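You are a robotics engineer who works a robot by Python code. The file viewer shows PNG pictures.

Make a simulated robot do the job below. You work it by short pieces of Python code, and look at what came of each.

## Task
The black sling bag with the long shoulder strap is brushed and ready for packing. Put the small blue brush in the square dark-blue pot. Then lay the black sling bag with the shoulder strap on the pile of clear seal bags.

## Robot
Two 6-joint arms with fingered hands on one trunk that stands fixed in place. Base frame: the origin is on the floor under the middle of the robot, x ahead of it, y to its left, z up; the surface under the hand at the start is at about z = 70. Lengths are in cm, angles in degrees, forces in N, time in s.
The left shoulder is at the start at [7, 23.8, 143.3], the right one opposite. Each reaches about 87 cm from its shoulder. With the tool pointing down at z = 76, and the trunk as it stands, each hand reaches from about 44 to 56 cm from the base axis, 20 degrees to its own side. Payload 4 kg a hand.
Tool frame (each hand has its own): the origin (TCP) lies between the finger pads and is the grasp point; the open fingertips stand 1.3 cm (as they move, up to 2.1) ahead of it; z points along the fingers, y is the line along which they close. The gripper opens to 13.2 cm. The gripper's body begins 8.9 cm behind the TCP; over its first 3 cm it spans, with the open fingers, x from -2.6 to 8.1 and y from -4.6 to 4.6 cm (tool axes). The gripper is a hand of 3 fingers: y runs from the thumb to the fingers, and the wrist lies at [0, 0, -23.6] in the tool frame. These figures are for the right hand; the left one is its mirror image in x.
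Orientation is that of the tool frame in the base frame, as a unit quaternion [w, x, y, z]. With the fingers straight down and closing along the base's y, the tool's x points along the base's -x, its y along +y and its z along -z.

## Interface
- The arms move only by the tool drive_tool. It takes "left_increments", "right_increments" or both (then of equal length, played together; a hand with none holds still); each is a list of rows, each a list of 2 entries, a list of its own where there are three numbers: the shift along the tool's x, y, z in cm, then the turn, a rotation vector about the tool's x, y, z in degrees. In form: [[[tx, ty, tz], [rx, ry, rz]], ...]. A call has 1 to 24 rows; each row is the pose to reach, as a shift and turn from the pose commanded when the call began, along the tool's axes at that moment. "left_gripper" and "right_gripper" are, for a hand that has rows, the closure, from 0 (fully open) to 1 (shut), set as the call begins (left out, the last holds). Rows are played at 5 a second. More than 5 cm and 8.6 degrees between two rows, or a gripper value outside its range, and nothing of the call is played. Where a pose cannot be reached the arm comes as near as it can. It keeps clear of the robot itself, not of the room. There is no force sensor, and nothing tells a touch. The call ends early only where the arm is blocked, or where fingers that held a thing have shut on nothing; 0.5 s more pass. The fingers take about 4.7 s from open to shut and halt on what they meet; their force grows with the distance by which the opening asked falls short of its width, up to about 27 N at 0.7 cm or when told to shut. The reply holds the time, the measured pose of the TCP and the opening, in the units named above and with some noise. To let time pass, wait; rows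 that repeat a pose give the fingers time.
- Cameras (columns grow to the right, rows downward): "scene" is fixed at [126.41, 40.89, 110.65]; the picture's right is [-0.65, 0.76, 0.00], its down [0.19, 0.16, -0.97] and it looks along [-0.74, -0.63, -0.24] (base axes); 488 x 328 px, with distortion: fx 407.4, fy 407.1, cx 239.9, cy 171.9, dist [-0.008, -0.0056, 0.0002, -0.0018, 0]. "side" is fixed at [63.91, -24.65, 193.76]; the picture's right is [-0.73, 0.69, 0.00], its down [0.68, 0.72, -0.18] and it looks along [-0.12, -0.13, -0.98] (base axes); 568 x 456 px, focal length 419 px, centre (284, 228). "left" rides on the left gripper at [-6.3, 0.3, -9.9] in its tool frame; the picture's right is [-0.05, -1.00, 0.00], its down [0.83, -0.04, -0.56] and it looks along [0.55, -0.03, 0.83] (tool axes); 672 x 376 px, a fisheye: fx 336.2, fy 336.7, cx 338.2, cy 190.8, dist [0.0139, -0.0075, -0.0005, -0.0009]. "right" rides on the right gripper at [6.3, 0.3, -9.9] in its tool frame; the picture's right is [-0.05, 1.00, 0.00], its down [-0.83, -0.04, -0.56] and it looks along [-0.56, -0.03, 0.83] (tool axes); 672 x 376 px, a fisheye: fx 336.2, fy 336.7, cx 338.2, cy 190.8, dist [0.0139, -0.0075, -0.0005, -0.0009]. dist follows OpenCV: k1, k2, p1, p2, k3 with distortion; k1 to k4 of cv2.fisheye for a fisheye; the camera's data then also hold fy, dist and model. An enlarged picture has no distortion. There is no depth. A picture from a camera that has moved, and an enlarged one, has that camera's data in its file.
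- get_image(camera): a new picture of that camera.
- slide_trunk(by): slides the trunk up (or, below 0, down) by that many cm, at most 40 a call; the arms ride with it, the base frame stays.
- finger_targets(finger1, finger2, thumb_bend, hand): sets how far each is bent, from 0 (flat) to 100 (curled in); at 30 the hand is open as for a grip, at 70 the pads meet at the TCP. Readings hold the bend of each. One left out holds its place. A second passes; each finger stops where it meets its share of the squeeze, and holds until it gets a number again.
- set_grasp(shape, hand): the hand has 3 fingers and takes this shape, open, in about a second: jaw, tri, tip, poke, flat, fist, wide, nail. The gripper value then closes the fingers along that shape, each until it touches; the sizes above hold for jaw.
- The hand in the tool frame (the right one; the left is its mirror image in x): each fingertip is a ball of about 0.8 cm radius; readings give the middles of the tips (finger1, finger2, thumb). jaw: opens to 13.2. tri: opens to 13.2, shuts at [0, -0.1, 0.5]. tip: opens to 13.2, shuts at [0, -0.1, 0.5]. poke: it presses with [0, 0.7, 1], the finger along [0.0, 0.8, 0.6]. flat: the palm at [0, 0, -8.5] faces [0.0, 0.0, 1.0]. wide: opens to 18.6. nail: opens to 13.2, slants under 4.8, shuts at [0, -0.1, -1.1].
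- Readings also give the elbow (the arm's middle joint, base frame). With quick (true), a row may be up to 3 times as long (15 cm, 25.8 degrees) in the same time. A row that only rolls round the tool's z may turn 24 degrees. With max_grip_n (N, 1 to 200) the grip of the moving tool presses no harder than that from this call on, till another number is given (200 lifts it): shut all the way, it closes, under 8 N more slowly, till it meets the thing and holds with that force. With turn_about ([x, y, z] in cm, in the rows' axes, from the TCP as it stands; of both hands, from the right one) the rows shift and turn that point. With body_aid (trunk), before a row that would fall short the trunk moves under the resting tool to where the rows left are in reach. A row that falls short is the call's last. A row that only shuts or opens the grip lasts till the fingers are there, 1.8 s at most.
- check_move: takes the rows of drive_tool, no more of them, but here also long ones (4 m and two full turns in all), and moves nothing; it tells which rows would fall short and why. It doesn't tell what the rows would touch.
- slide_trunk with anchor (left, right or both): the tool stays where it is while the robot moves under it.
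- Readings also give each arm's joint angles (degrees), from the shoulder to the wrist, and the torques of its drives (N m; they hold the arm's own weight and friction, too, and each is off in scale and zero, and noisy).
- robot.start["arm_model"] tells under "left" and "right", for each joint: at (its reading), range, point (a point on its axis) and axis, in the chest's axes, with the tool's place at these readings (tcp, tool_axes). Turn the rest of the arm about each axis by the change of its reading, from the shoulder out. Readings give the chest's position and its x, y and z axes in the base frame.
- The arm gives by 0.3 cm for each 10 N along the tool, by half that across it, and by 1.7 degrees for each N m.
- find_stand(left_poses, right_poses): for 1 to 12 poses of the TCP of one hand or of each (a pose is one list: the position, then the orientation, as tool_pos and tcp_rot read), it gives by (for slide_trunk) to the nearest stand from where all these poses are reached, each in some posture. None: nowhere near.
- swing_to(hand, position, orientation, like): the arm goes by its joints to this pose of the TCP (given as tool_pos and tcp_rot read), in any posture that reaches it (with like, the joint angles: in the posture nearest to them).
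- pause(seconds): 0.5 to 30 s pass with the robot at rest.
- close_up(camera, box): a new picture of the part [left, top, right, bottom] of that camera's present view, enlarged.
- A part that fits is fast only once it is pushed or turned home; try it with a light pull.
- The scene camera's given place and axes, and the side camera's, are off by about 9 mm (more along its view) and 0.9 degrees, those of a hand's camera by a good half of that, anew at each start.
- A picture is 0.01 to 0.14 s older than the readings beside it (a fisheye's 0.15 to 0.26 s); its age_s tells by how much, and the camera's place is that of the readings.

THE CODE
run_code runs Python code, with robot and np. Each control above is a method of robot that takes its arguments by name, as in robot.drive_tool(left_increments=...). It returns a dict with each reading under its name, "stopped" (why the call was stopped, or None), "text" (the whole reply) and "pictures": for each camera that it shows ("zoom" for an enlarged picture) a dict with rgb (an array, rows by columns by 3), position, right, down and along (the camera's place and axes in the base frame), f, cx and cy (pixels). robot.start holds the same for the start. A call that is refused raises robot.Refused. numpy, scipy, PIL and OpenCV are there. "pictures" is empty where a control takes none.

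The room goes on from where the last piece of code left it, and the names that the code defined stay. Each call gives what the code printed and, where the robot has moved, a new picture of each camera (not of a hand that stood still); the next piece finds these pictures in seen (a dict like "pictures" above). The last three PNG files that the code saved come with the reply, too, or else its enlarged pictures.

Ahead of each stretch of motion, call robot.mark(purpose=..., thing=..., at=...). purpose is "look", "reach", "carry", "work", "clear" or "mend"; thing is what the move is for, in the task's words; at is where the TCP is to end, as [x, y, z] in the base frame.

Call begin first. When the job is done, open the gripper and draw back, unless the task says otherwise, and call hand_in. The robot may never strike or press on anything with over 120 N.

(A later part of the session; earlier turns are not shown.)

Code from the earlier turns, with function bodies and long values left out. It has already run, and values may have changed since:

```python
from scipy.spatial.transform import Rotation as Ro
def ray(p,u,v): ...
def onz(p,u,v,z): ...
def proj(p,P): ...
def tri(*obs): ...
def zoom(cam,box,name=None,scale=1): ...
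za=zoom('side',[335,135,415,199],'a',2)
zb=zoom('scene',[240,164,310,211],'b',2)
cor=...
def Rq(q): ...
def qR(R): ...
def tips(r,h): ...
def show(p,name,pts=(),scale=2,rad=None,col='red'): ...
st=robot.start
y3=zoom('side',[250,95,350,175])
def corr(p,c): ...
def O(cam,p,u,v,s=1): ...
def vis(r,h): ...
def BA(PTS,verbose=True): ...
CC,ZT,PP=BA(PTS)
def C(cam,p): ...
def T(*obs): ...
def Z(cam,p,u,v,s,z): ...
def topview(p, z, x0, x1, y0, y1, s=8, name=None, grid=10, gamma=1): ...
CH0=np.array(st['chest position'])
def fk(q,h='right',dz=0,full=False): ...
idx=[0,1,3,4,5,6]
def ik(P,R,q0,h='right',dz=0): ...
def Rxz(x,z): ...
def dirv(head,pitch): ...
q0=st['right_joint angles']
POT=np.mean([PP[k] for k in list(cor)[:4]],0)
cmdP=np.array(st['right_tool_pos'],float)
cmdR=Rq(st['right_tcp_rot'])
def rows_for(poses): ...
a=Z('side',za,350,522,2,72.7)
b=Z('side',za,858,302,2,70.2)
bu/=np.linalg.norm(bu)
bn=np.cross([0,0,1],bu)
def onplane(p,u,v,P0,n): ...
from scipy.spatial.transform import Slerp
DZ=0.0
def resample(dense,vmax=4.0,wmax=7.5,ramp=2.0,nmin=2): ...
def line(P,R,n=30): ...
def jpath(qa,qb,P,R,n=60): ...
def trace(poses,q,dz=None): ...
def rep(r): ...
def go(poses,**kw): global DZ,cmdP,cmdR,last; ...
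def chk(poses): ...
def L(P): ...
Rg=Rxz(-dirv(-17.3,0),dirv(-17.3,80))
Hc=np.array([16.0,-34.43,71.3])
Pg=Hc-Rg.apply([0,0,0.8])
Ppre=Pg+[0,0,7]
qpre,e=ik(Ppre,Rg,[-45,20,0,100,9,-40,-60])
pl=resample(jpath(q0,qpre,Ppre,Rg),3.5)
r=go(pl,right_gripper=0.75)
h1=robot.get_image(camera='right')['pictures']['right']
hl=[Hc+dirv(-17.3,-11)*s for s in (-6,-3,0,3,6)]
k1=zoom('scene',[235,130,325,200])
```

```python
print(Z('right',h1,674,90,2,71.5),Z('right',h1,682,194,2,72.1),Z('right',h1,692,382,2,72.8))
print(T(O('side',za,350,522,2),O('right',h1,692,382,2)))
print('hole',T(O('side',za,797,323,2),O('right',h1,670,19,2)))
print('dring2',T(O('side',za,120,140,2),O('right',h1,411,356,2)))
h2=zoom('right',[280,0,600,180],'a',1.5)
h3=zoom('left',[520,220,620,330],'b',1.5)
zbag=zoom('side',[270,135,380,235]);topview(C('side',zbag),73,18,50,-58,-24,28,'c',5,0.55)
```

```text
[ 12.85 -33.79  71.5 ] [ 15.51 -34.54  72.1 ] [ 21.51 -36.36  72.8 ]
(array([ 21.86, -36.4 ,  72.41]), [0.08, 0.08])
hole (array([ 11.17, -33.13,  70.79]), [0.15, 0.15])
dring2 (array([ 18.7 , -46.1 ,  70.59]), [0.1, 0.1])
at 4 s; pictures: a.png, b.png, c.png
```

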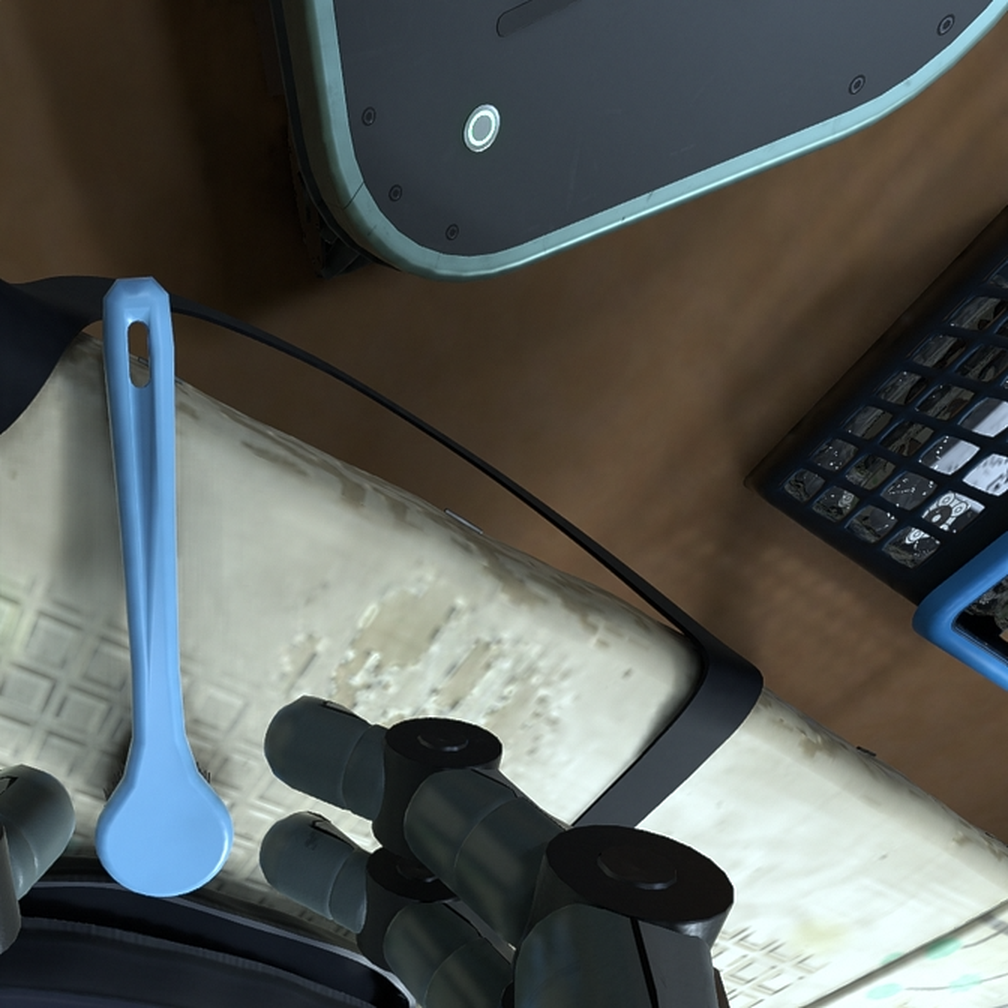

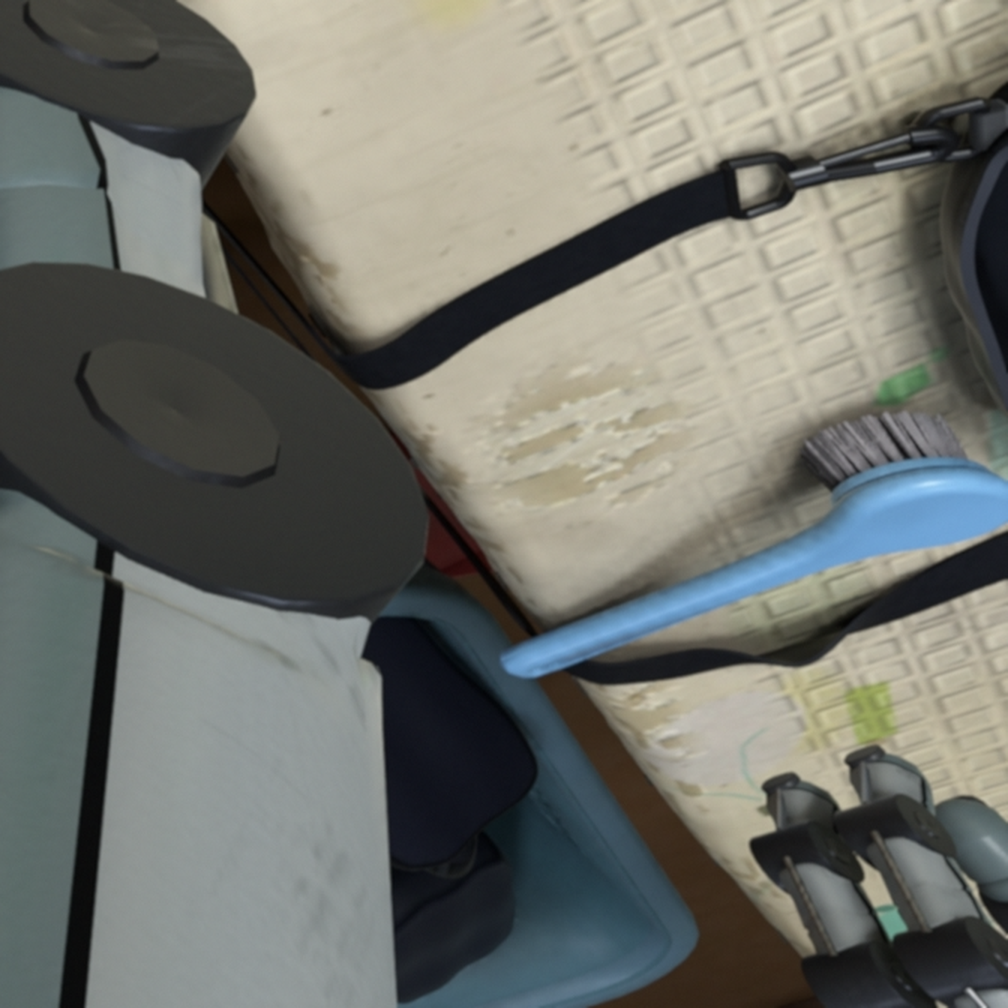

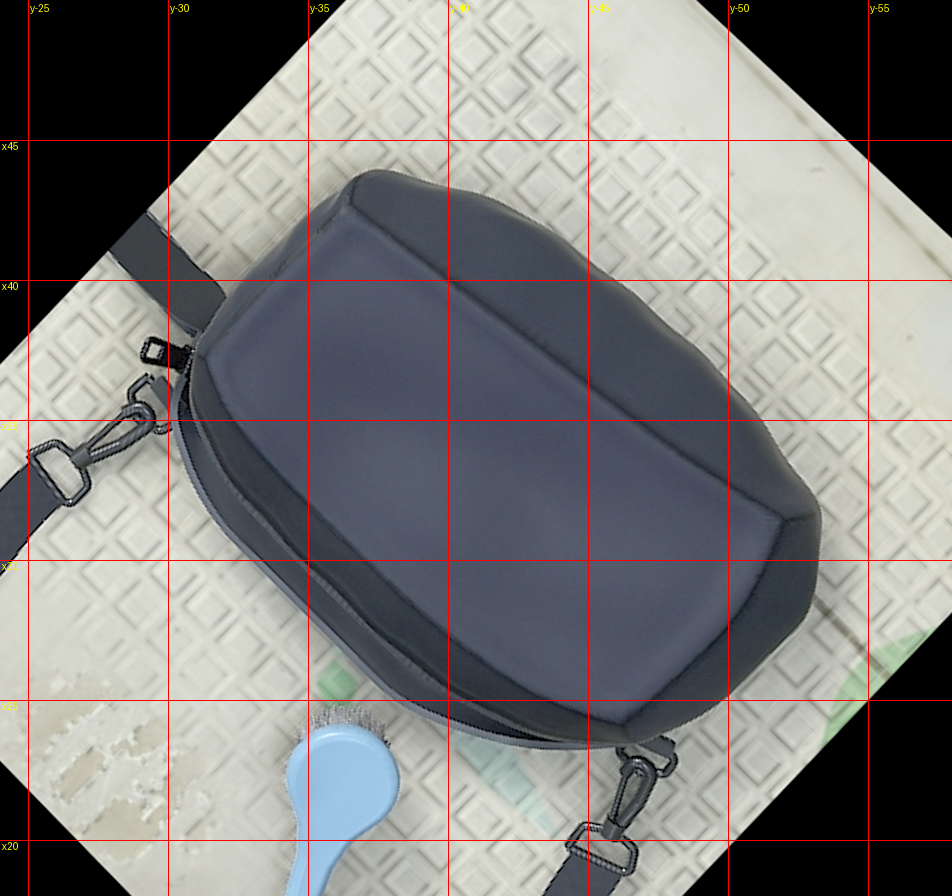

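```python
Hc=np.array([16.0,-34.63,71.3]);Pg=Hc-Rg.apply([0,-0.08,0.48]);print(Pg)
robot.mark(purpose='reach',thing='small blue brush',at=L(Pg))
r=go(resample(line(Pg,Rg),2.2))
k2=zoom('scene',[245,160,315,207]);show(C('scene',k2),'a',list(tips(r,'right')),2)
h3=zoom('left',[560,250,650,340],'b',1.5)
```

```text
[ 15.94 -34.53  71.77]
t 5.2 stopped None pos [15.81, -34.37, 71.71] rot [0.084, 0.15, 0.985, -0.013] w 3.27 bend [60.0, 60.0, 60.0] tips [[1.24, 2.38, 0.55], [-1.15, 2.39, 0.5], [-0.03, -2.62, 0.43]] q [-39.7, 15.4, 0.0, 89.5, 11.0, -40.5, -69.7] tq [-3.55, 3.77, -0.32, 3.84, 0.03, 0.15, 0.03] chest [0.26, 0.05, 143.18] left [54.42, 23.7, 94.71]
err [-0.13  0.16 -0.06] [ 0.05  0.24 -0.02]
at 5 s; pictures: scene, right, side, a.png, b.png
```

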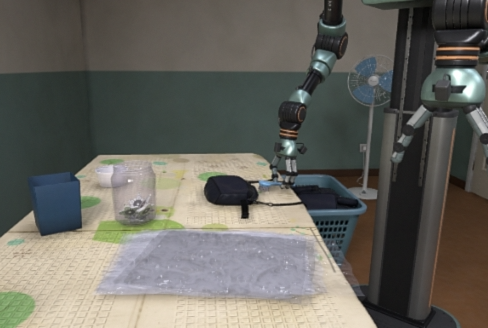

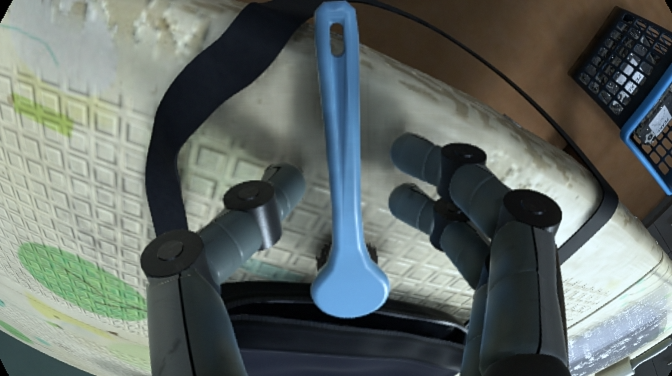

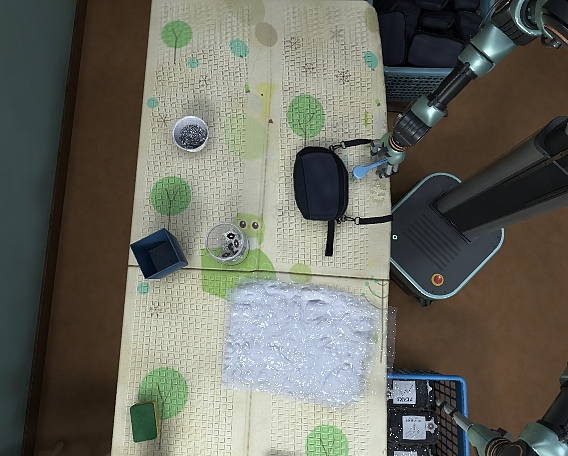

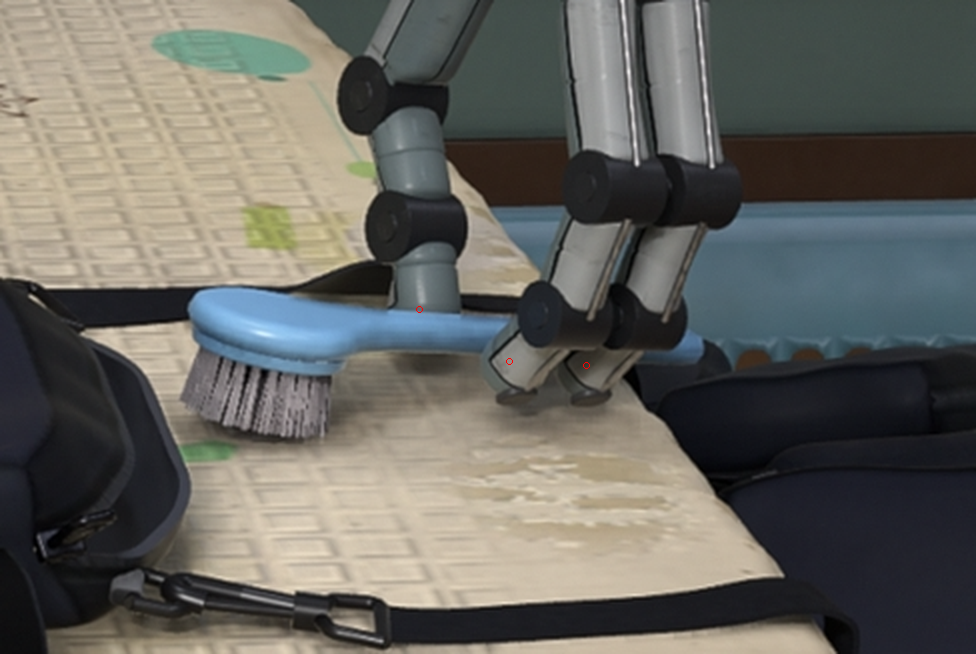

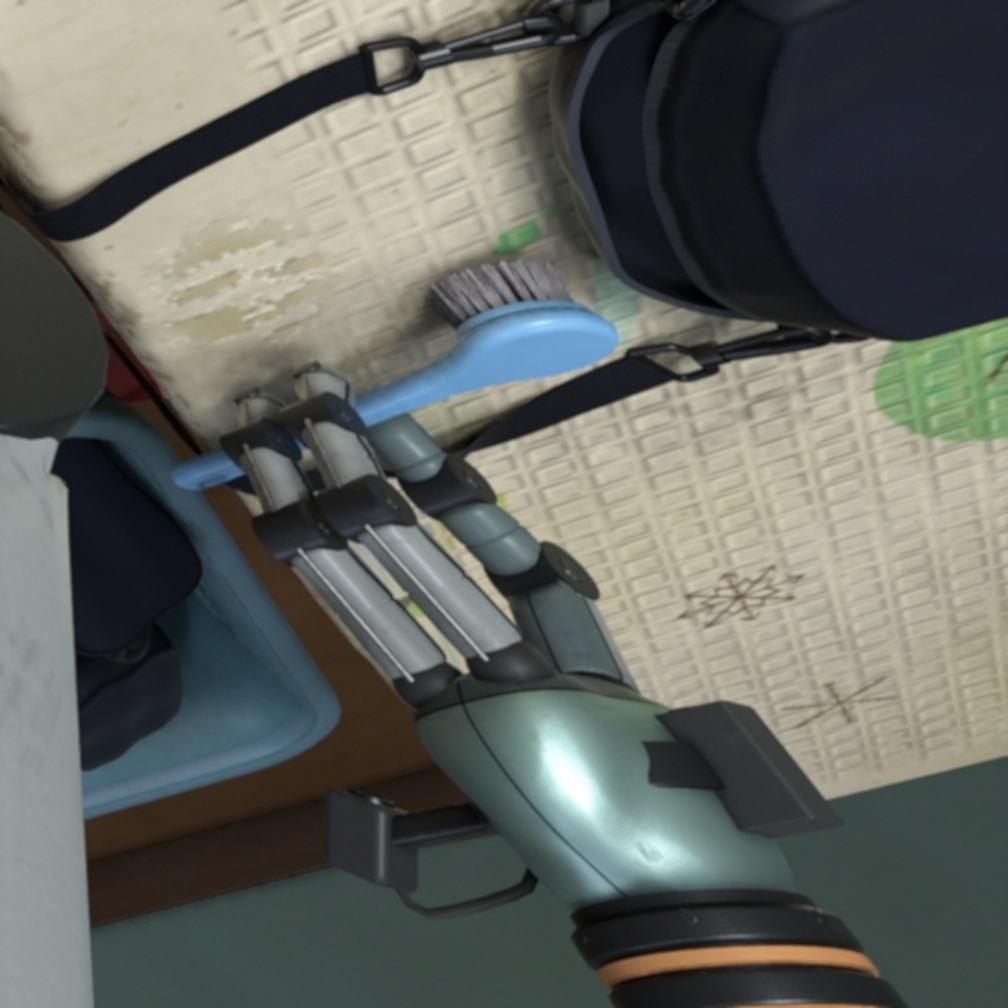

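```python
r=go([(cmdP,cmdR)],right_gripper=1.0,max_grip_n=12)
k2=zoom('scene',[245,160,315,207]);show(C('scene',k2),'a',list(tips(r,'right')),2)
k3=zoom('scene',[215,95,365,195]);show(C('scene',k3),'b',[cmdP+cmdR.apply([x,0,z]) for x in (-8,-4,0,4,8) for z in (-10,-15,-20,-25)],2)
```

```text
t 6.7 stopped None pos [15.67, -34.55, 71.74] rot [0.084, 0.15, 0.985, -0.013] w 1.04 bend [67.0, 67.0, 67.0] tips [[1.2, 1.3, 0.43], [-1.21, 1.3, 0.47], [-0.07, -1.28, 0.42]] q [-39.7, 15.4, 0.0, 89.5, 11.0, -40.5, -69.7] tq [-3.16, 2.9, -0.25, 3.52, -0.04, 0.18, 0.06] chest [0.27, 0.02, 143.18] left [54.43, 23.68, 94.71]
err [-0.27 -0.02 -0.03] [ 0.05  0.24 -0.02]
at 7 s; pictures: scene, right, side, a.png, b.png
```

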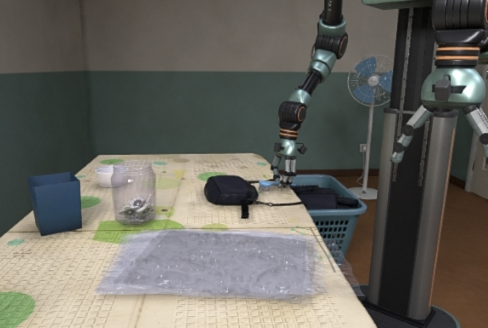

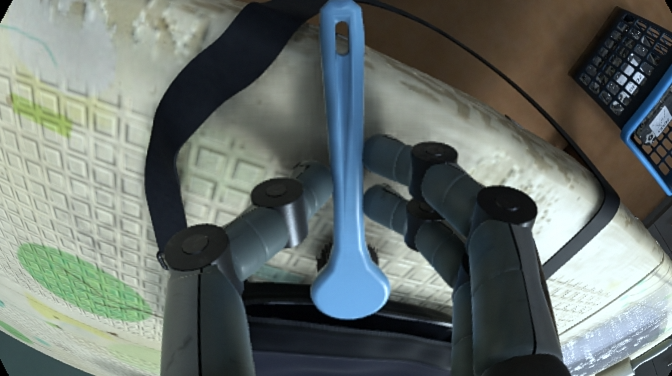

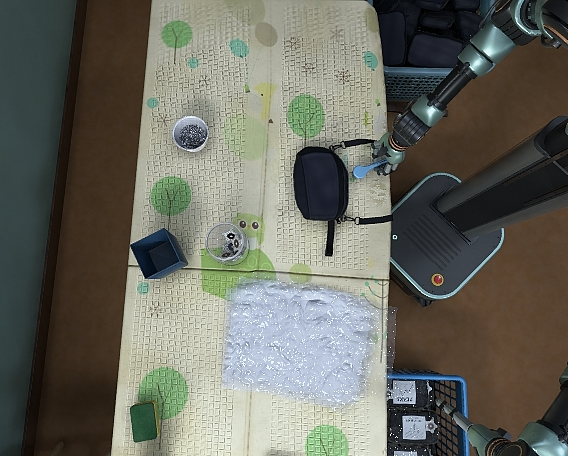

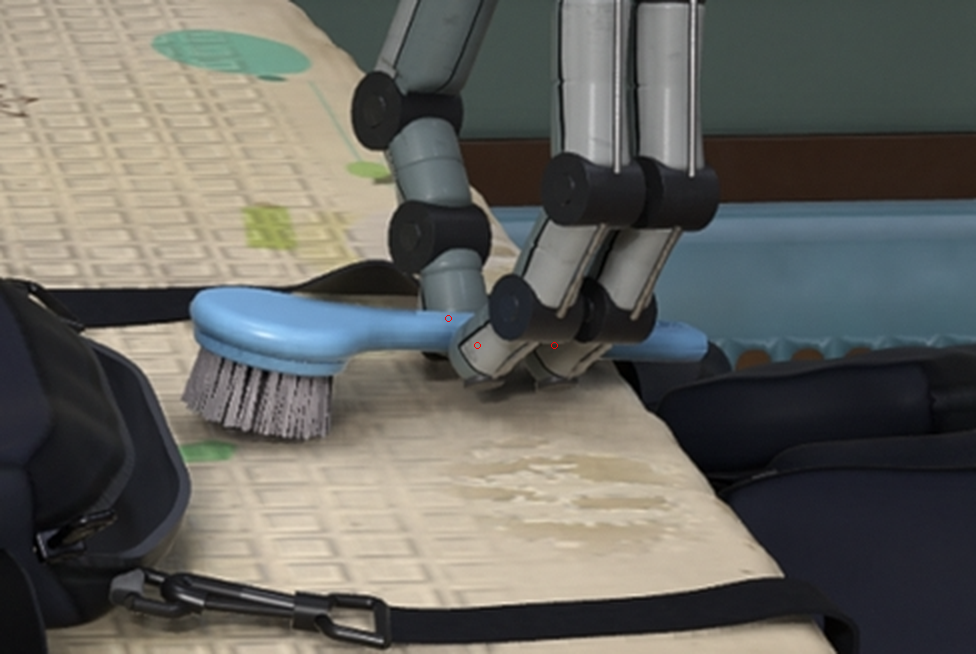

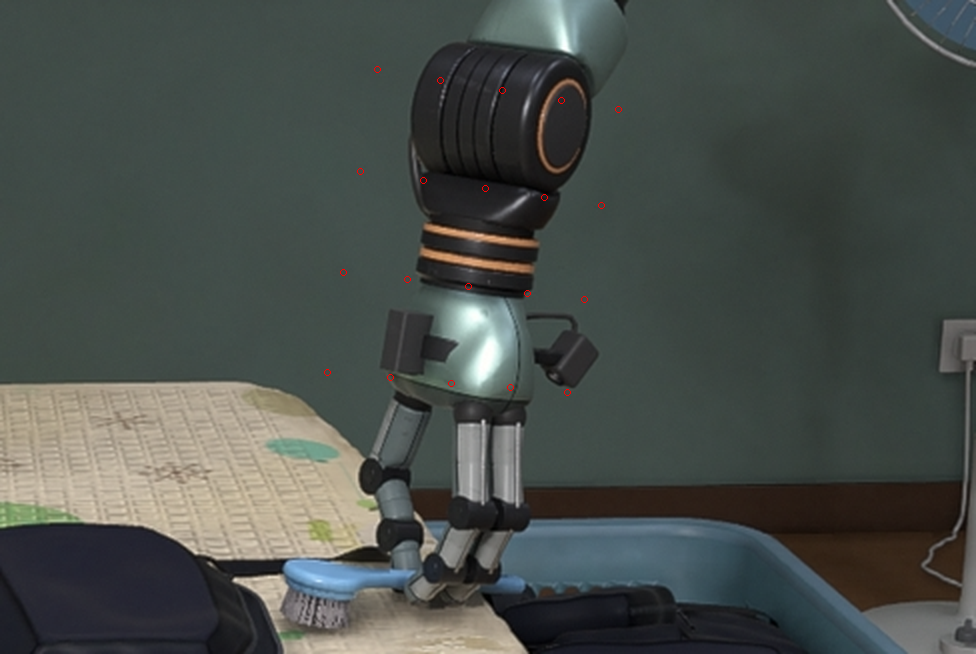

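```python
hgrasp=seen['right']
qg=np.array(last['right_joint angles'])
Rp=Rxz([0,0,1],dirv(-16,27));Pp=POT+dirv(-16,0)*1.0+[0,0,0.5]
Pa=Pp+dirv(-16,0)*0.5+[0,0,12.5]
qp,e=ik(Pp,Rp,[58,28,0,40,24,-36,80],dz=-40);print(qp,e,fk(qp,dz=-40,full=True)[2])
qa,e=ik(Pa,Rp,qp,dz=-40);print(qa,e)
for Pm,pit,roll in (([62,-51,99],35,-30),([66,-53,99],30,-20),([66,-53,100],35,-20),([64,-52,99],38,-30)):
    Rm=Rxz([0,0,1],dirv(-17,pit))*Ro.from_euler('z',roll,degrees=True)
    q=np.array([10,25,0,80,10,-10,60.])
    print(Pm,pit)
    for dz in (0,-5,-10,-20,-30,-40):
        q,e=ik(np.array(Pm),Rm,q,dz=dz);print('  ',dz,q[idx].round(0),round(e,2),fk(q,dz=dz,full=True)[2][3].round(1))
```

```text
[ 59.17  28.1    0.    37.49  23.47 -36.94  79.69] 1.9024599659830602e-14 [array([  7.  , -16.79, 103.33]), array([  7.01, -23.77, 103.33]), array([ 14.29, -28.3 ,  98.98]), array([ 32.82, -38.87,  91.4 ]), array([ 42.21, -43.5 ,  90.2 ]), array([ 61.79, -51.51,  93.71]), array([ 66.5 , -52.87,  91.21])]
[ 71.26  28.48   0.    38.93  18.41 -49.59  80.75] 5.692669912035715e-14
[62, -51, 99] 35
   0 [  5.  33.  81.  15. -34.  82.] 0.0 [ 12.4 -41.  116.7]
   -5 [  4.  37.  89.  17. -41.  85.] 0.0 [ 11.9 -43.2 113.1]
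   -10 [  5.  42.  96.  20. -48.  88.] 0.0 [ 11.9 -45.4 110. ]
   -20 [  9.  53. 104.  28. -59.  92.] 0.0 [ 13.1 -49.3 104.6]
   -30 [ 20.  58. 108.  36. -71.  91.] 0.0 [ 15.6 -51.   98.6]
   -40 [ 39.  54. 105.  38. -87.  83.] 0.0 [ 21.1 -49.7  90.5]
[66, -53, 99] 30
   0 [ 13.  30.  68.  16. -24.  85.] 0.0 [ 16.2 -39.7 116.9]
   -5 [ 12.  34.  77.  17. -32.  89.] 0.0 [ 15.3 -41.6 112.8]
   -10 [ 11.  38.  85.  18. -40.  92.] 0.0 [ 15.  -43.4 109.1]
   -20 [ 15.  46.  95.  24. -53.  95.] 0.0 [ 15.8 -46.8 102.6]
   -30 [ 25.  51.  99.  31. -65.  94.] 0.0 [ 18.3 -48.6  96.2]
   -40 [ 41.  49.  98.  33. -79.  88.] 0.0 [ 23.1 -48.   89.4]
[66, -53, 100] 35
   0 [ 15.  31.  70.  20. -33.  83.] 0.0 [ 16.8 -40.3 117.5]
   -5 [ 14.  35.  79.  21. -41.  86.] 0.0 [ 16.2 -42.1 113.5]
   -10 [ 15.  39.  85.  23. -48.  89.] 0.0 [ 16.2 -43.9 109.9]
   -20 [ 20.  46.  94.  28. -61.  91.] 0.0 [ 17.5 -46.7 103.3]
   -30 [ 31.  48.  96.  32. -74.  89.] 0.0 [ 20.6 -47.8  96.7]
   -40 [ 48.  45.  93.  31. -87.  83.] 0.0 [ 25.8 -46.6  90.5]
[64, -52, 99] 38
   0 [ 11.  32.  75.  19. -37.  75.] 0.0 [ 15.3 -40.6 117.2]
   -5 [ 11.  36.  83.  21. -44.  78.] 0.0 [ 14.8 -42.5 113.3]
   -10 [ 11.  40.  89.  23. -51.  81.] 0.0 [ 14.8 -44.4 109.9]
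   -20 [ 17.  48.  98.  30. -64.  84.] 0.0 [ 16.1 -47.5 103.6]
   -30 [ 28.  51. 100.  35. -77.  82.] 0.0 [ 19.2 -48.7  97. ]
   -40 [ 46.  47.  97.  34. -91.  76.] 0.0 [ 24.6 -47.4  90.3]
at 7 s; pictures: none, as the robot has not moved
```

```python
def bez(Ps,t):
    Ps=[np.array(p,float) for p in Ps]
    while len(Ps)>1: Ps=[a*(1-t)+b*t for a,b in zip(Ps[:-1],Ps[1:])]
    return Ps[0]
def Rhpr(h,p,r): return Rxz(dirv(h,p-90),dirv(h,p))*Ro.from_euler('z',r,degrees=True)
print(np.degrees((Rhpr(-17.3,80,-180)*cmdR.inv()).magnitude()))
Pm=np.array([64,-53.5,99.])
dense=[]
for t in np.linspace(0,1,120):
    u=max(0,(t-0.08)/0.92);a=0.25;u=(u*u/(2*a) if u<a else u-a/2)/(1-a/2)
    dense.append((bez([cmdP,cmdP+[1,-0.3,16],[38,-44,99],Pm],t),Rhpr(-17.3,80-48*u,-180+132*u)))
pl=resample(dense,3.5,8.0);q=trace(pl,qg);chk(pl)
for dz in (-10,-20,-30,-40):
    q,e=ik(*pl[-1],q,dz=dz);print('  ',dz,q[idx].round(0),round(e,2),fk(q,dz=dz,full=True)[2][3].round(1))
```

```text
1.7338550359051684e-15
[ 16.08 -34.58  73.15] z [ 0.17 -0.05 -0.98] [-41.  17.  93.  11. -43. -68.] 0.0 elb [-11. -33. 118.]
[ 16.65 -34.8   75.84] z [ 0.17 -0.05 -0.98] [-44.  19. 100.  12. -46. -66.] 0.0 elb [-12. -34. 119.]
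[ 17.88 -35.31  79.02] z [ 0.18 -0.06 -0.98] [-46.  23. 107.  13. -50. -59.] 0.0 elb [-12. -36. 121.]
[ 19.6  -36.03  81.93] z [ 0.21 -0.07 -0.97] [-48.  28. 112.  13. -52. -49.] 0.0 elb [-12. -39. 122.]
[ 21.41 -36.78  84.22] z [ 0.26 -0.08 -0.96] [-49.  32. 116.  12. -52. -37.] 0.0 elb [-11. -41. 123.]
[ 23.08 -37.47  85.95] z [ 0.3  -0.09 -0.95] [-49.  36. 118.  11. -51. -25.] 0.0 elb [-11. -42. 124.]
[ 24.9  -38.23  87.55] z [ 0.34 -0.11 -0.93] [-49.  39. 120.  11. -51. -14.] 0.0 elb [-10. -44. 125.]
[ 26.89 -39.05  89.06] z [ 0.38 -0.12 -0.92] [-49.  43. 121.  10. -50.  -2.] 0.0 elb [ -9. -46. 125.]
[ 29.05 -39.93  90.48] z [ 0.42 -0.13 -0.9 ] [-48.  46. 122.   9. -49.   9.] 0.0 elb [ -7. -47. 126.]
[ 31.37 -40.88  91.8 ] z [ 0.46 -0.14 -0.87] [-46.  49. 122.   9. -49.  19.] 0.0 elb [ -6. -48. 127.]
[ 33.83 -41.88  93.03] z [ 0.5  -0.16 -0.85] [-44.  51. 121.   9. -48.  28.] 0.0 elb [ -5. -49. 127.]
[ 36.45 -42.93  94.15] z [ 0.54 -0.17 -0.82] [-41.  53. 120.   9. -47.  36.] 0.0 elb [ -3. -49. 126.]
[ 39.19 -44.02  95.16] z [ 0.58 -0.18 -0.8 ] [-37.  52. 117.  10. -47.  42.] 0.0 elb [ -2. -49. 126.]
[ 42.06 -45.16  96.06] z [ 0.61 -0.19 -0.77] [-32.  51. 115.  11. -46.  46.] 0.0 elb [ -1. -49. 125.]
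[ 45.05 -46.33  96.85] z [ 0.65 -0.2  -0.74] [-27.  49. 111.  12. -45.  50.] 0.0 elb [  0. -48. 123.]
[ 48.15 -47.54  97.52] z [ 0.68 -0.21 -0.7 ] [-22.  47. 107.  13. -43.  52.] 0.0 elb [  2. -47. 122.]
[ 51.33 -48.76  98.07] z [ 0.71 -0.22 -0.67] [-16.  44. 102.  13. -41.  54.] 0.0 elb [  4. -46. 120.]
[ 54.53 -49.98  98.49] z [ 0.74 -0.23 -0.64] [-10.  41.  96.  14. -39.  56.] 0.0 elb [  6. -45. 119.]
[ 57.76 -51.19  98.78] z [ 0.76 -0.24 -0.6 ] [ -3.  38.  89.  15. -36.  58.] 0.0 elb [  8. -43. 118.]
[ 60.99 -52.39  98.95] z [ 0.79 -0.25 -0.56] [  3.  35.  81.  16. -32.  59.] 0.0 elb [ 11. -42. 117.]
[ 63.07 -53.16  98.99] z [ 0.8  -0.25 -0.54] [  7.  33.  75.  17. -29.  59.] 0.0 elb [ 13. -41. 117.]
[ 64.  -53.5  99. ] z [ 0.81 -0.25 -0.53] [  9.  32.  73.  17. -28.  59.] 0.0 elb [ 14. -41. 117.]
22 every row is in reach
right fingertips at the last pose, as now bent (base frame): [[65.1, -53.7, 100.3], [63.7, -55.2, 99.0], [63.8, -52.5, 98.1]]
   -10 [  8.  42.  89.  20. -42.  67.] 0.0 [ 13.3 -45.  110. ]
   -20 [ 12.  51.  98.  27. -54.  71.] 0.0 [ 14.1 -48.7 104.2]
   -30 [ 22.  57. 102.  35. -66.  70.] 0.0 [ 16.4 -50.5  98. ]
   -40 [ 39.  54. 100.  37. -81.  62.] 0.0 [ 21.3 -49.6  90.5]
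at 7 s; pictures: scene, side
```

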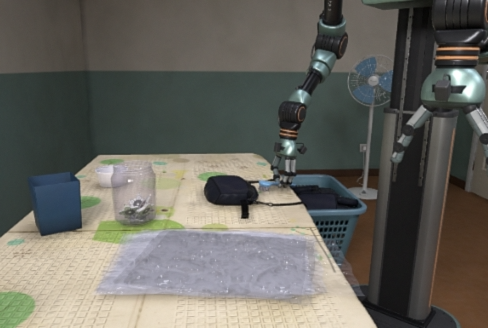

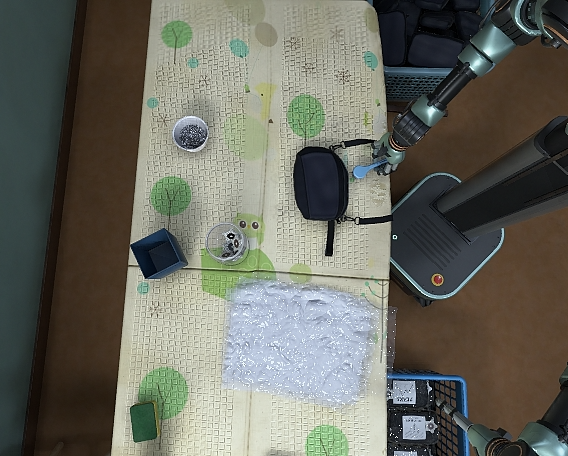

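```python
robot.mark(purpose='carry',thing='small blue brush',at=L(Pp))
r=go(pl)
k2=zoom('scene',[60,40,240,200],'a',2)
```

```text
t 11.6 stopped None pos [63.94, -53.37, 99.03] rot [0.262, 0.843, 0.23, 0.41] w 1.04 bend [67.0, 67.0, 67.0] tips [[1.25, 1.21, 0.6], [-1.28, 1.28, 0.54], [-0.07, -1.28, 0.42]] q [8.0, 32.7, 0.0, 74.3, 16.2, -27.6, 61.3] tq [9.69, 9.89, -0.36, 5.06, -0.07, 0.88, 0.01] chest [0.39, -0.13, 143.37] left [54.38, 23.65, 94.71]
err [-0.06  0.13  0.03] [ 0.06 -0.25 -0.1 ]
at 12 s; pictures: scene, right, side, a.png
```

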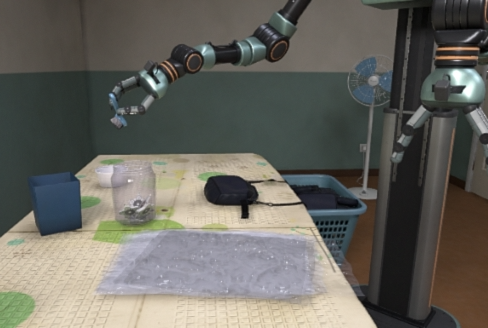

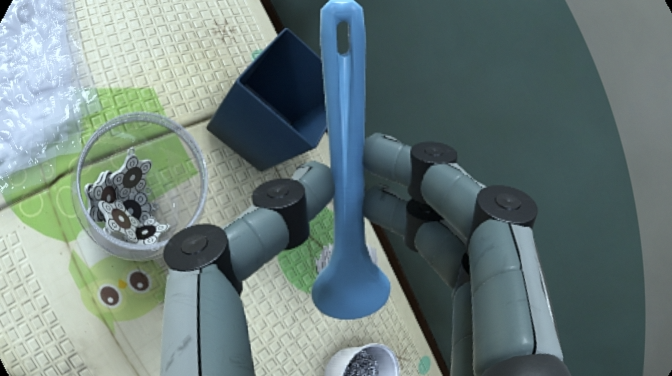

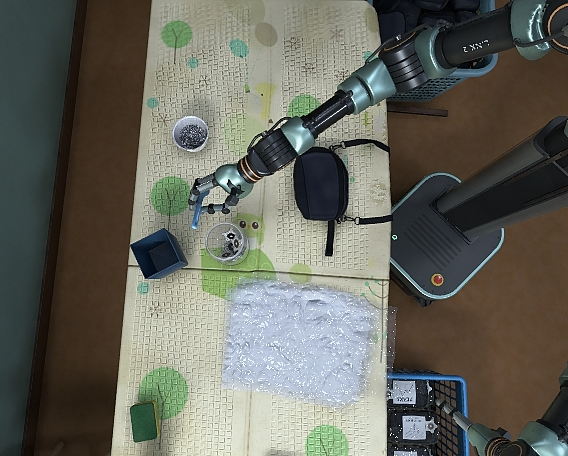

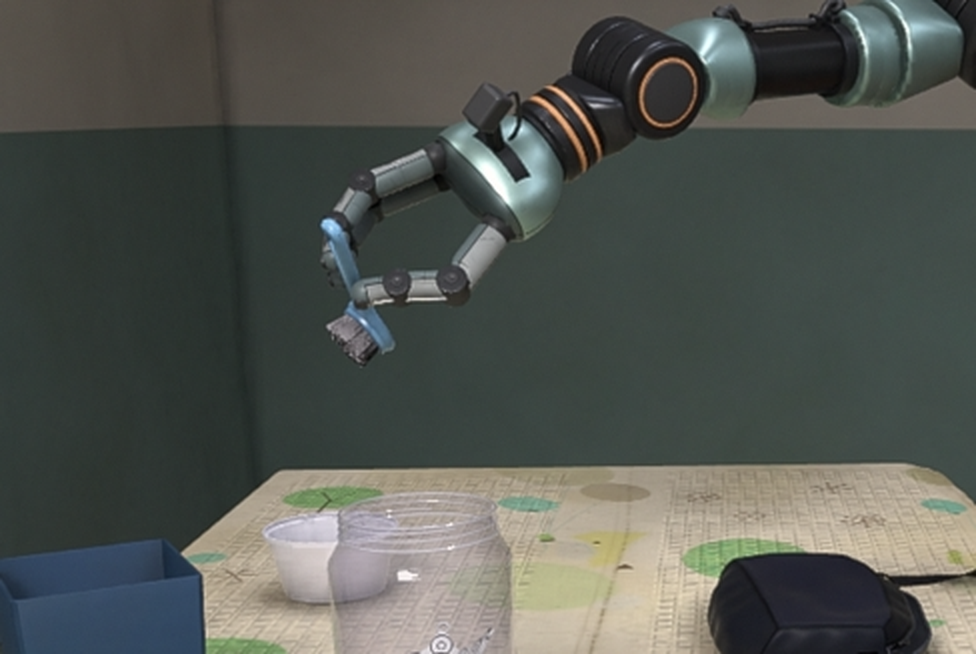

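```python
robot.mark(purpose='carry',thing='small blue brush',at=L(Pp))
r=robot.slide_trunk(by=-40,anchor='right');last=r;print(r['text'])
DZ=r['chest position'][2]-CH0[2]
R0=Rq(st['right_tcp_rot'])
for uv in [(345,232),(402,290),(320,362),(265,305)]:
    print(R0.inv().apply(Z('side',y3,*uv,2,122.2)-st['right_tool_pos']))
```

```text
t: 17.9
left_tool_pos: [54.39, 23.78, 54.7]
left_tcp_rot: [-0.001, 0.0, 1.0, 0.001]
left_gripper_width: 13.19
left_shape: jaw
left_bend: [30.0, 30.0, 30.0]
left_fingertips: [[-1.22, 7.44, 0.48], [1.16, 7.42, 0.53], [-0.03, -7.61, 0.38]]
left_joint angles: [23.9, 0.1, 0.0, 77.4, 0.0, -101.2, 90.0]
left_joint torques: [12.75, 0.57, -0.01, 6.17, 0.33, 0.11, 0.06]
left_elbow: [22.63, 23.67, 75.53]
right_tool_pos: [63.8, -53.45, 99.01]
right_tcp_rot: [0.262, 0.843, 0.231, 0.409]
right_gripper_width: 0.99
right_shape: jaw
right_bend: [68.0, 68.0, 67.0]
right_fingertips: [[1.25, 1.21, 0.6], [-1.28, 1.28, 0.54], [-0.06, -1.36, 0.3]]
right_joint angles: [38.1, 55.1, 0.0, 101.4, 37.8, -80.4, 63.6]
right_joint torques: [11.0, 9.46, -0.32, 2.9, -0.38, 0.91, 0.08]
right_elbow: [20.81, -50.03, 90.7]
trunk travel left (down, up): [-47.9, 46.1]
chest position: [0.25, -0.14, 103.37]
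chest axes: [[1.0, 0.0, -0.0028], [0.0, 1.0, 0.001], [0.0028, -0.001, 1.0]]
[ -2.66  -0.64 -13.58]
[ -2.67   0.7  -13.58]
[ -4.46   0.69 -13.58]
[ -4.44  -0.62 -13.58]
at 18 s; pictures: scene, left, side
```

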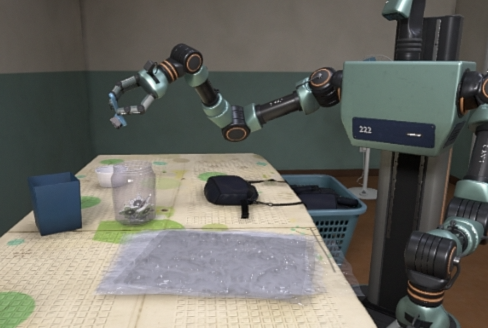

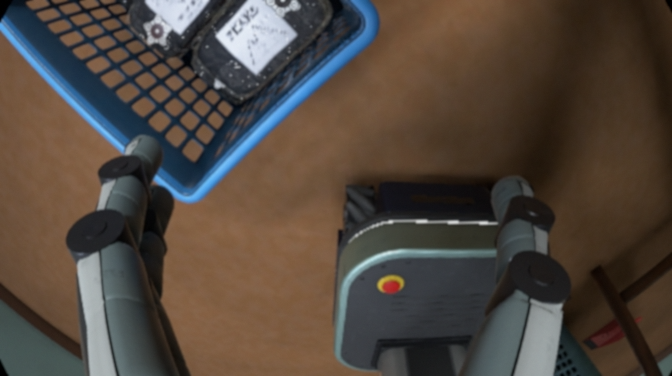

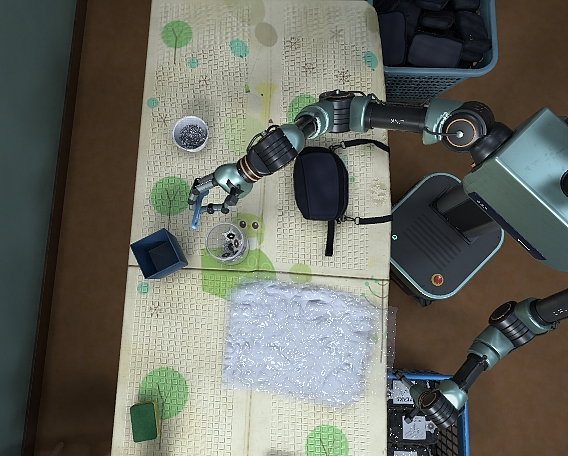

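```python
h4=robot.get_image(camera='right')['pictures']['right']
RIM=np.array([PP[k] for k in list(cor)[:4]])
show(C('right',h4),'a',list(RIM)+[PP['Bbottom']],2)
h5=zoom('left',[520,290,672,376],'b',1.5)
# brush points in the tool frame, from the grasp
Pg_m=np.array([15.75,-34.46,71.72])
print('head centre top',Rg.inv().apply(np.array([21.9,-36.4,72.75])-Pg_m),'tip',Rg.inv().apply(np.array([9.63,-32.6,70.1])-Pg_m))
for u,v in [(250,345),(258,250),(395,378)]:
    print(Rg.inv().apply(onplane(C('scene',zb),u/2,v/2,np.array([21.9,-36.4,72.7]),bn)-Pg_m))
k2=zoom('scene',[95,60,200,130])
BR=[[-8.5,0,0],[-8.5,0,3.0],[-4.5,0,3.0],[-6.5,2,0.2],[-6.5,-2,0.2],[6.5,0,0.5]]
show(C('scene',k2),'c',[np.array(last['right_tool_pos'])+cmdR.apply(b) for b in BR],2)
```

```text
head centre top [-6.53 -0.02  0.11] tip [ 6.58 -0.04  0.48]
[-8.78 -0.02  2.27]
[-9.   -0.02 -0.02]
[-4.33 -0.02  3.  ]
at 18 s; pictures: a.png, b.png, c.png
```

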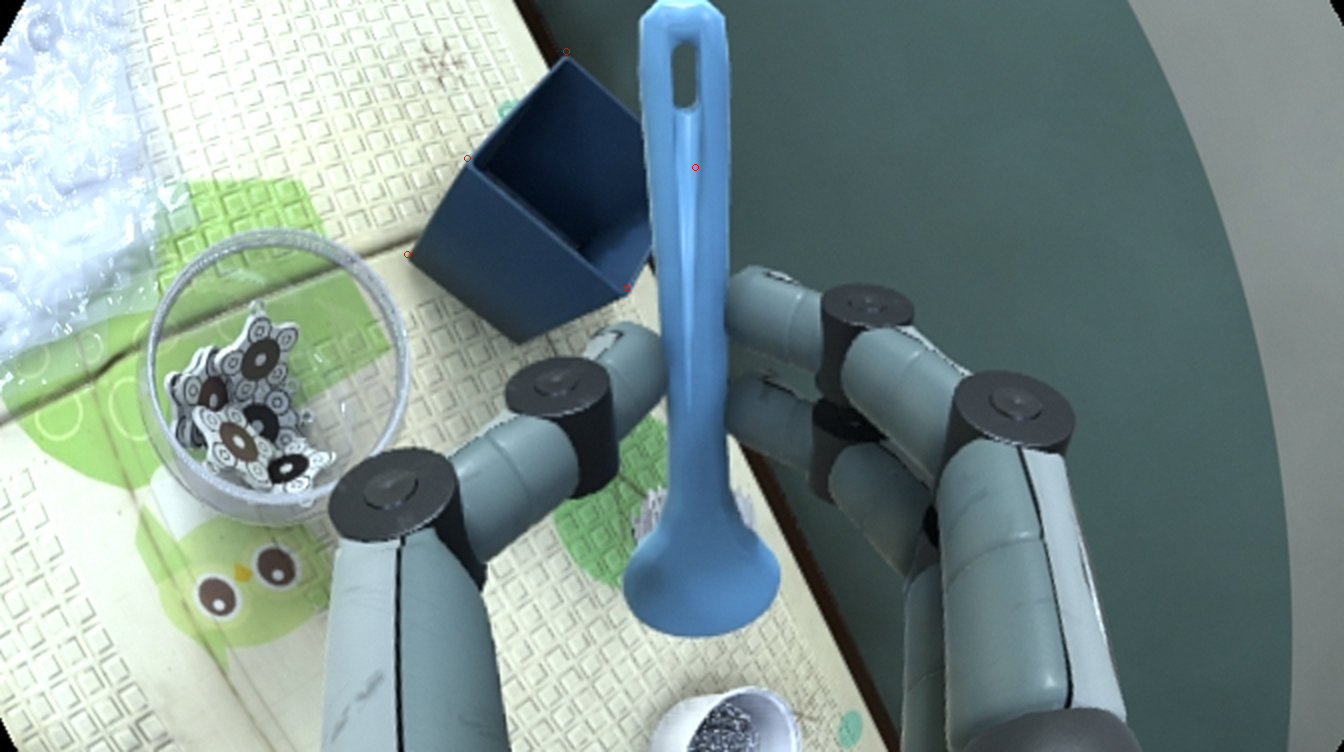

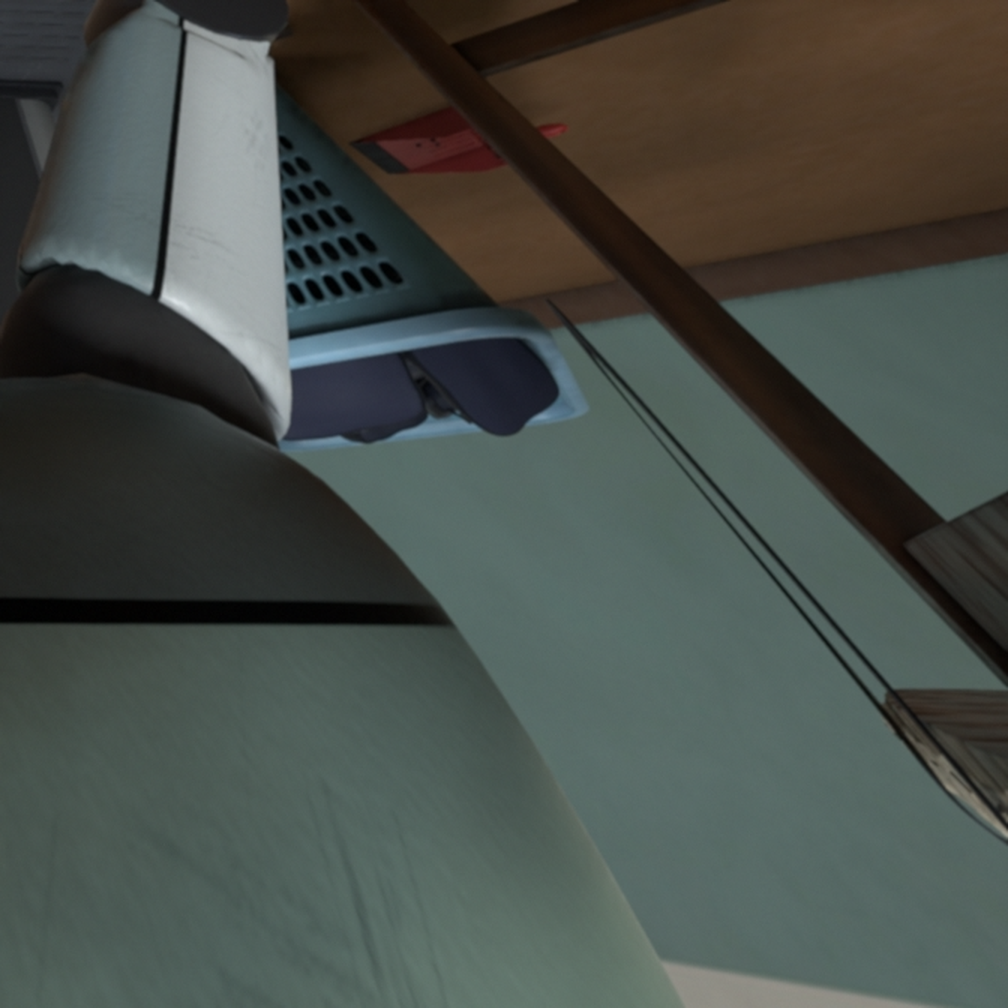

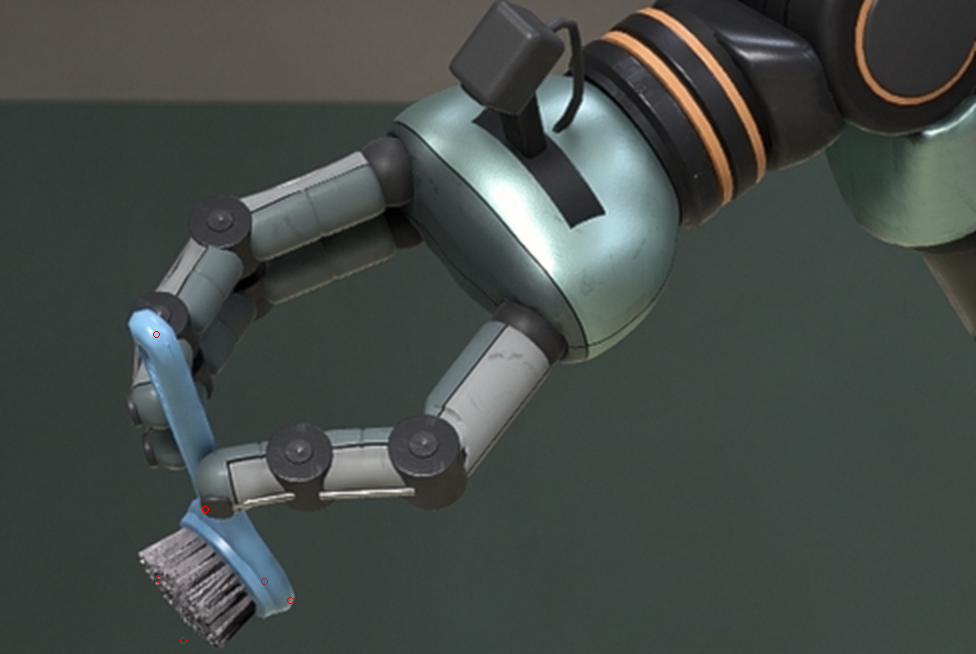

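```python
ed=np.array([0.722,0.692,0])
print('strap bottom',onplane(C('left',h5),548/1.5,298/1.5,np.array([17,-27.5,50]),ed))
def toolcam(p,r):
    q=dict(C('right',p));R=Rq(r['right_tcp_rot']).inv()
    M=np.stack([p['right'],p['down'],p['along']],1)
    q['position']=np.array([6.3,0.3,-9.9])+R.apply(M@CC['right'][:3])
    for k in ('right','down','along'): q[k]=R.apply(q[k])
    return q
tc=toolcam(h4,last);ex=np.array([1.,0,0])
for n,uv,x in [('f1 dist closed',(866,300),2.25),('f1 mid closed',(1015,402),2.35),('th dist closed',(558,380),1.1),('th mid closed',(390,488),1.2),
 ('f1 dist 3.3',(926,308),2.25),('f1 mid 3.3',(1066,412),2.35),('th dist 3.3',(497,386),1.1),('th mid 3.3',(343,502),1.2),
 ('f1 dist open',(1095,320),2.25),('f1 mid open',(1138,430),2.35),('th dist open',(308,398),1.1),('th mid open',(298,515),1.2)]:
    print(n,onplane(tc,uv[0]/2,uv[1]/2,ex*x,ex))
```

```text
strap bottom [ 16.58 -27.06  52.03]
f1 dist closed [ 2.25  2.53 -1.79]
f1 mid closed [ 2.35  3.69 -4.72]
th dist closed [ 1.1  -2.29 -1.86]
th mid closed [ 1.2  -4.23 -4.49]
f1 dist 3.3 [ 2.25  3.4  -2.09]
f1 mid 3.3 [ 2.35  4.29 -4.98]
th dist 3.3 [ 1.1  -3.28 -1.96]
th mid 3.3 [ 1.2  -4.86 -4.77]
f1 dist open [ 2.25  6.2  -2.57]
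f1 mid open [ 2.35  5.13 -5.43]
th dist open [ 1.1  -6.8  -2.07]
th mid open [ 1.2  -5.47 -5.05]
at 18 s; pictures: none, as the robot has not moved
```

```python
def hand_spheres(op):
    # op: 0 closed on handle, 1 = 3.3 cm open
    S=[]
    f=[np.array(a)*(1-op)+np.array(b)*op for a,b in [((1.3,.5),(2.4,.5)),((2.53,-1.8),(3.4,-2.1)),((3.7,-4.7),(4.3,-5)),((2.8,-9),(2.8,-9))]]
    t=[np.array(a)*(1-op)+np.array(b)*op for a,b in [((-1.3,.4),(-2.6,.4)),((-2.3,-1.86),(-3.3,-2)),((-4.23,-4.5),(-4.86,-4.8)),((-3,-9),(-3,-9))]]
    for ch,xs in ((f,(1.2,-1.2)),(t,(0,))):
        for x in xs:
            for a,b in zip(ch[:-1],ch[1:]):
                for s in np.linspace(0,1,6): p=a*(1-s)+b*s;S.append([x,p[0],p[1],0.95])
            for p in ch[1:3]:
                for dx in (-.5,.5): S.append([x+dx,p[0],p[1],1.05])
    for y in (-2,0,2):
        for z in (-10.5,-12.5): S.append([0,y,z,3.0])
    for z in (-10.5,-12,-13): S.append([-3.8,0,z,1.1])
    for z in (-16,-19,-23.6): S.append([0,0,z,4.6])
    return np.array(S)
BRS=np.array([[-6.6+1.8*np.cos(a),1.8*np.sin(a),z,0.4] for a in np.linspace(0,6.28,12) for z in (0.3,2.5)])
pu=dirv(-15.8,0);pv=np.cross([0,0,1],pu)
def clear_pot(S,P,R):
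    W=P+R.apply(S[:,:3]);d=W-POT;a,b=np.abs(d@pu),np.abs(d@pv)
    out=np.hypot(np.maximum(a-4.9,0),np.maximum(b-4.9,0));h=np.where(out>0,out,4.9-np.maximum(a,b))
    return (np.hypot(h,np.maximum(d[:,2],0))-0.15-S[:,3]).min()
JAR=np.array([65.34,-46.24,84.85])
def clear_jar(S,P,R):
    W=P+R.apply(S[:,:3]);d=W-JAR
    return (np.hypot(np.maximum(np.hypot(d[:,0],d[:,1])-5.7,0),np.maximum(d[:,2],0))-S[:,3]).min()
HS=np.vstack([hand_spheres(0),hand_spheres(0.7)])
out=[]
for th in (24,27,30,33):
  best=None
  for roll in (0,-5,-10,-15):
    R=Rhpr(-16,th,roll)
    for d in (0.5,1,1.5,2):
      for s in (0,0.4,0.8,1.2):
        for z in np.arange(-1,4,0.1):
            P=POT+pu*d+pv*s+[0,0,z]
            if clear_pot(HS,P,R)>0.55:
                cb=clear_pot(BRS,P,R);low=(P+R.apply(BRS[:,:3]))[:,2].min()-0.4
                if cb>0.8 and (best is None or low<best[0]): best=(low,roll,d,s,z,cb,clear_jar(HS,P,R),P,R)
                break
  print(th,np.array(best[:7]),ik(best[7],best[8],qp,dz=-40))
```

```text
24 [74.24 -5.    1.    0.4   0.8   2.23  0.56] (array([ 56.44,  28.05,   0.  ,  40.85,  23.68, -34.52,  75.99]), 2.1857040687179918e-13)
27 [74.12  0.    1.5   0.4   0.6   2.16  1.27] (array([ 61.28,  27.36,   0.  ,  34.23,  22.96, -35.65,  78.8 ]), 2.5145086220583623e-11)
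30 [74.01  0.    1.5   0.4   0.4   1.94  1.87] (array([ 64.68,  27.01,   0.  ,  29.9 ,  21.77, -37.58,  77.96]), 1.0814606608209485e-10)
33 [74.03  0.    1.    0.4   0.3   1.06  2.1 ] (array([ 65.77,  27.03,   0.  ,  29.68,  20.37, -41.32,  78.74]), 5.18516650554726e-14)
at 18 s; pictures: none, as the robot has not moved
```

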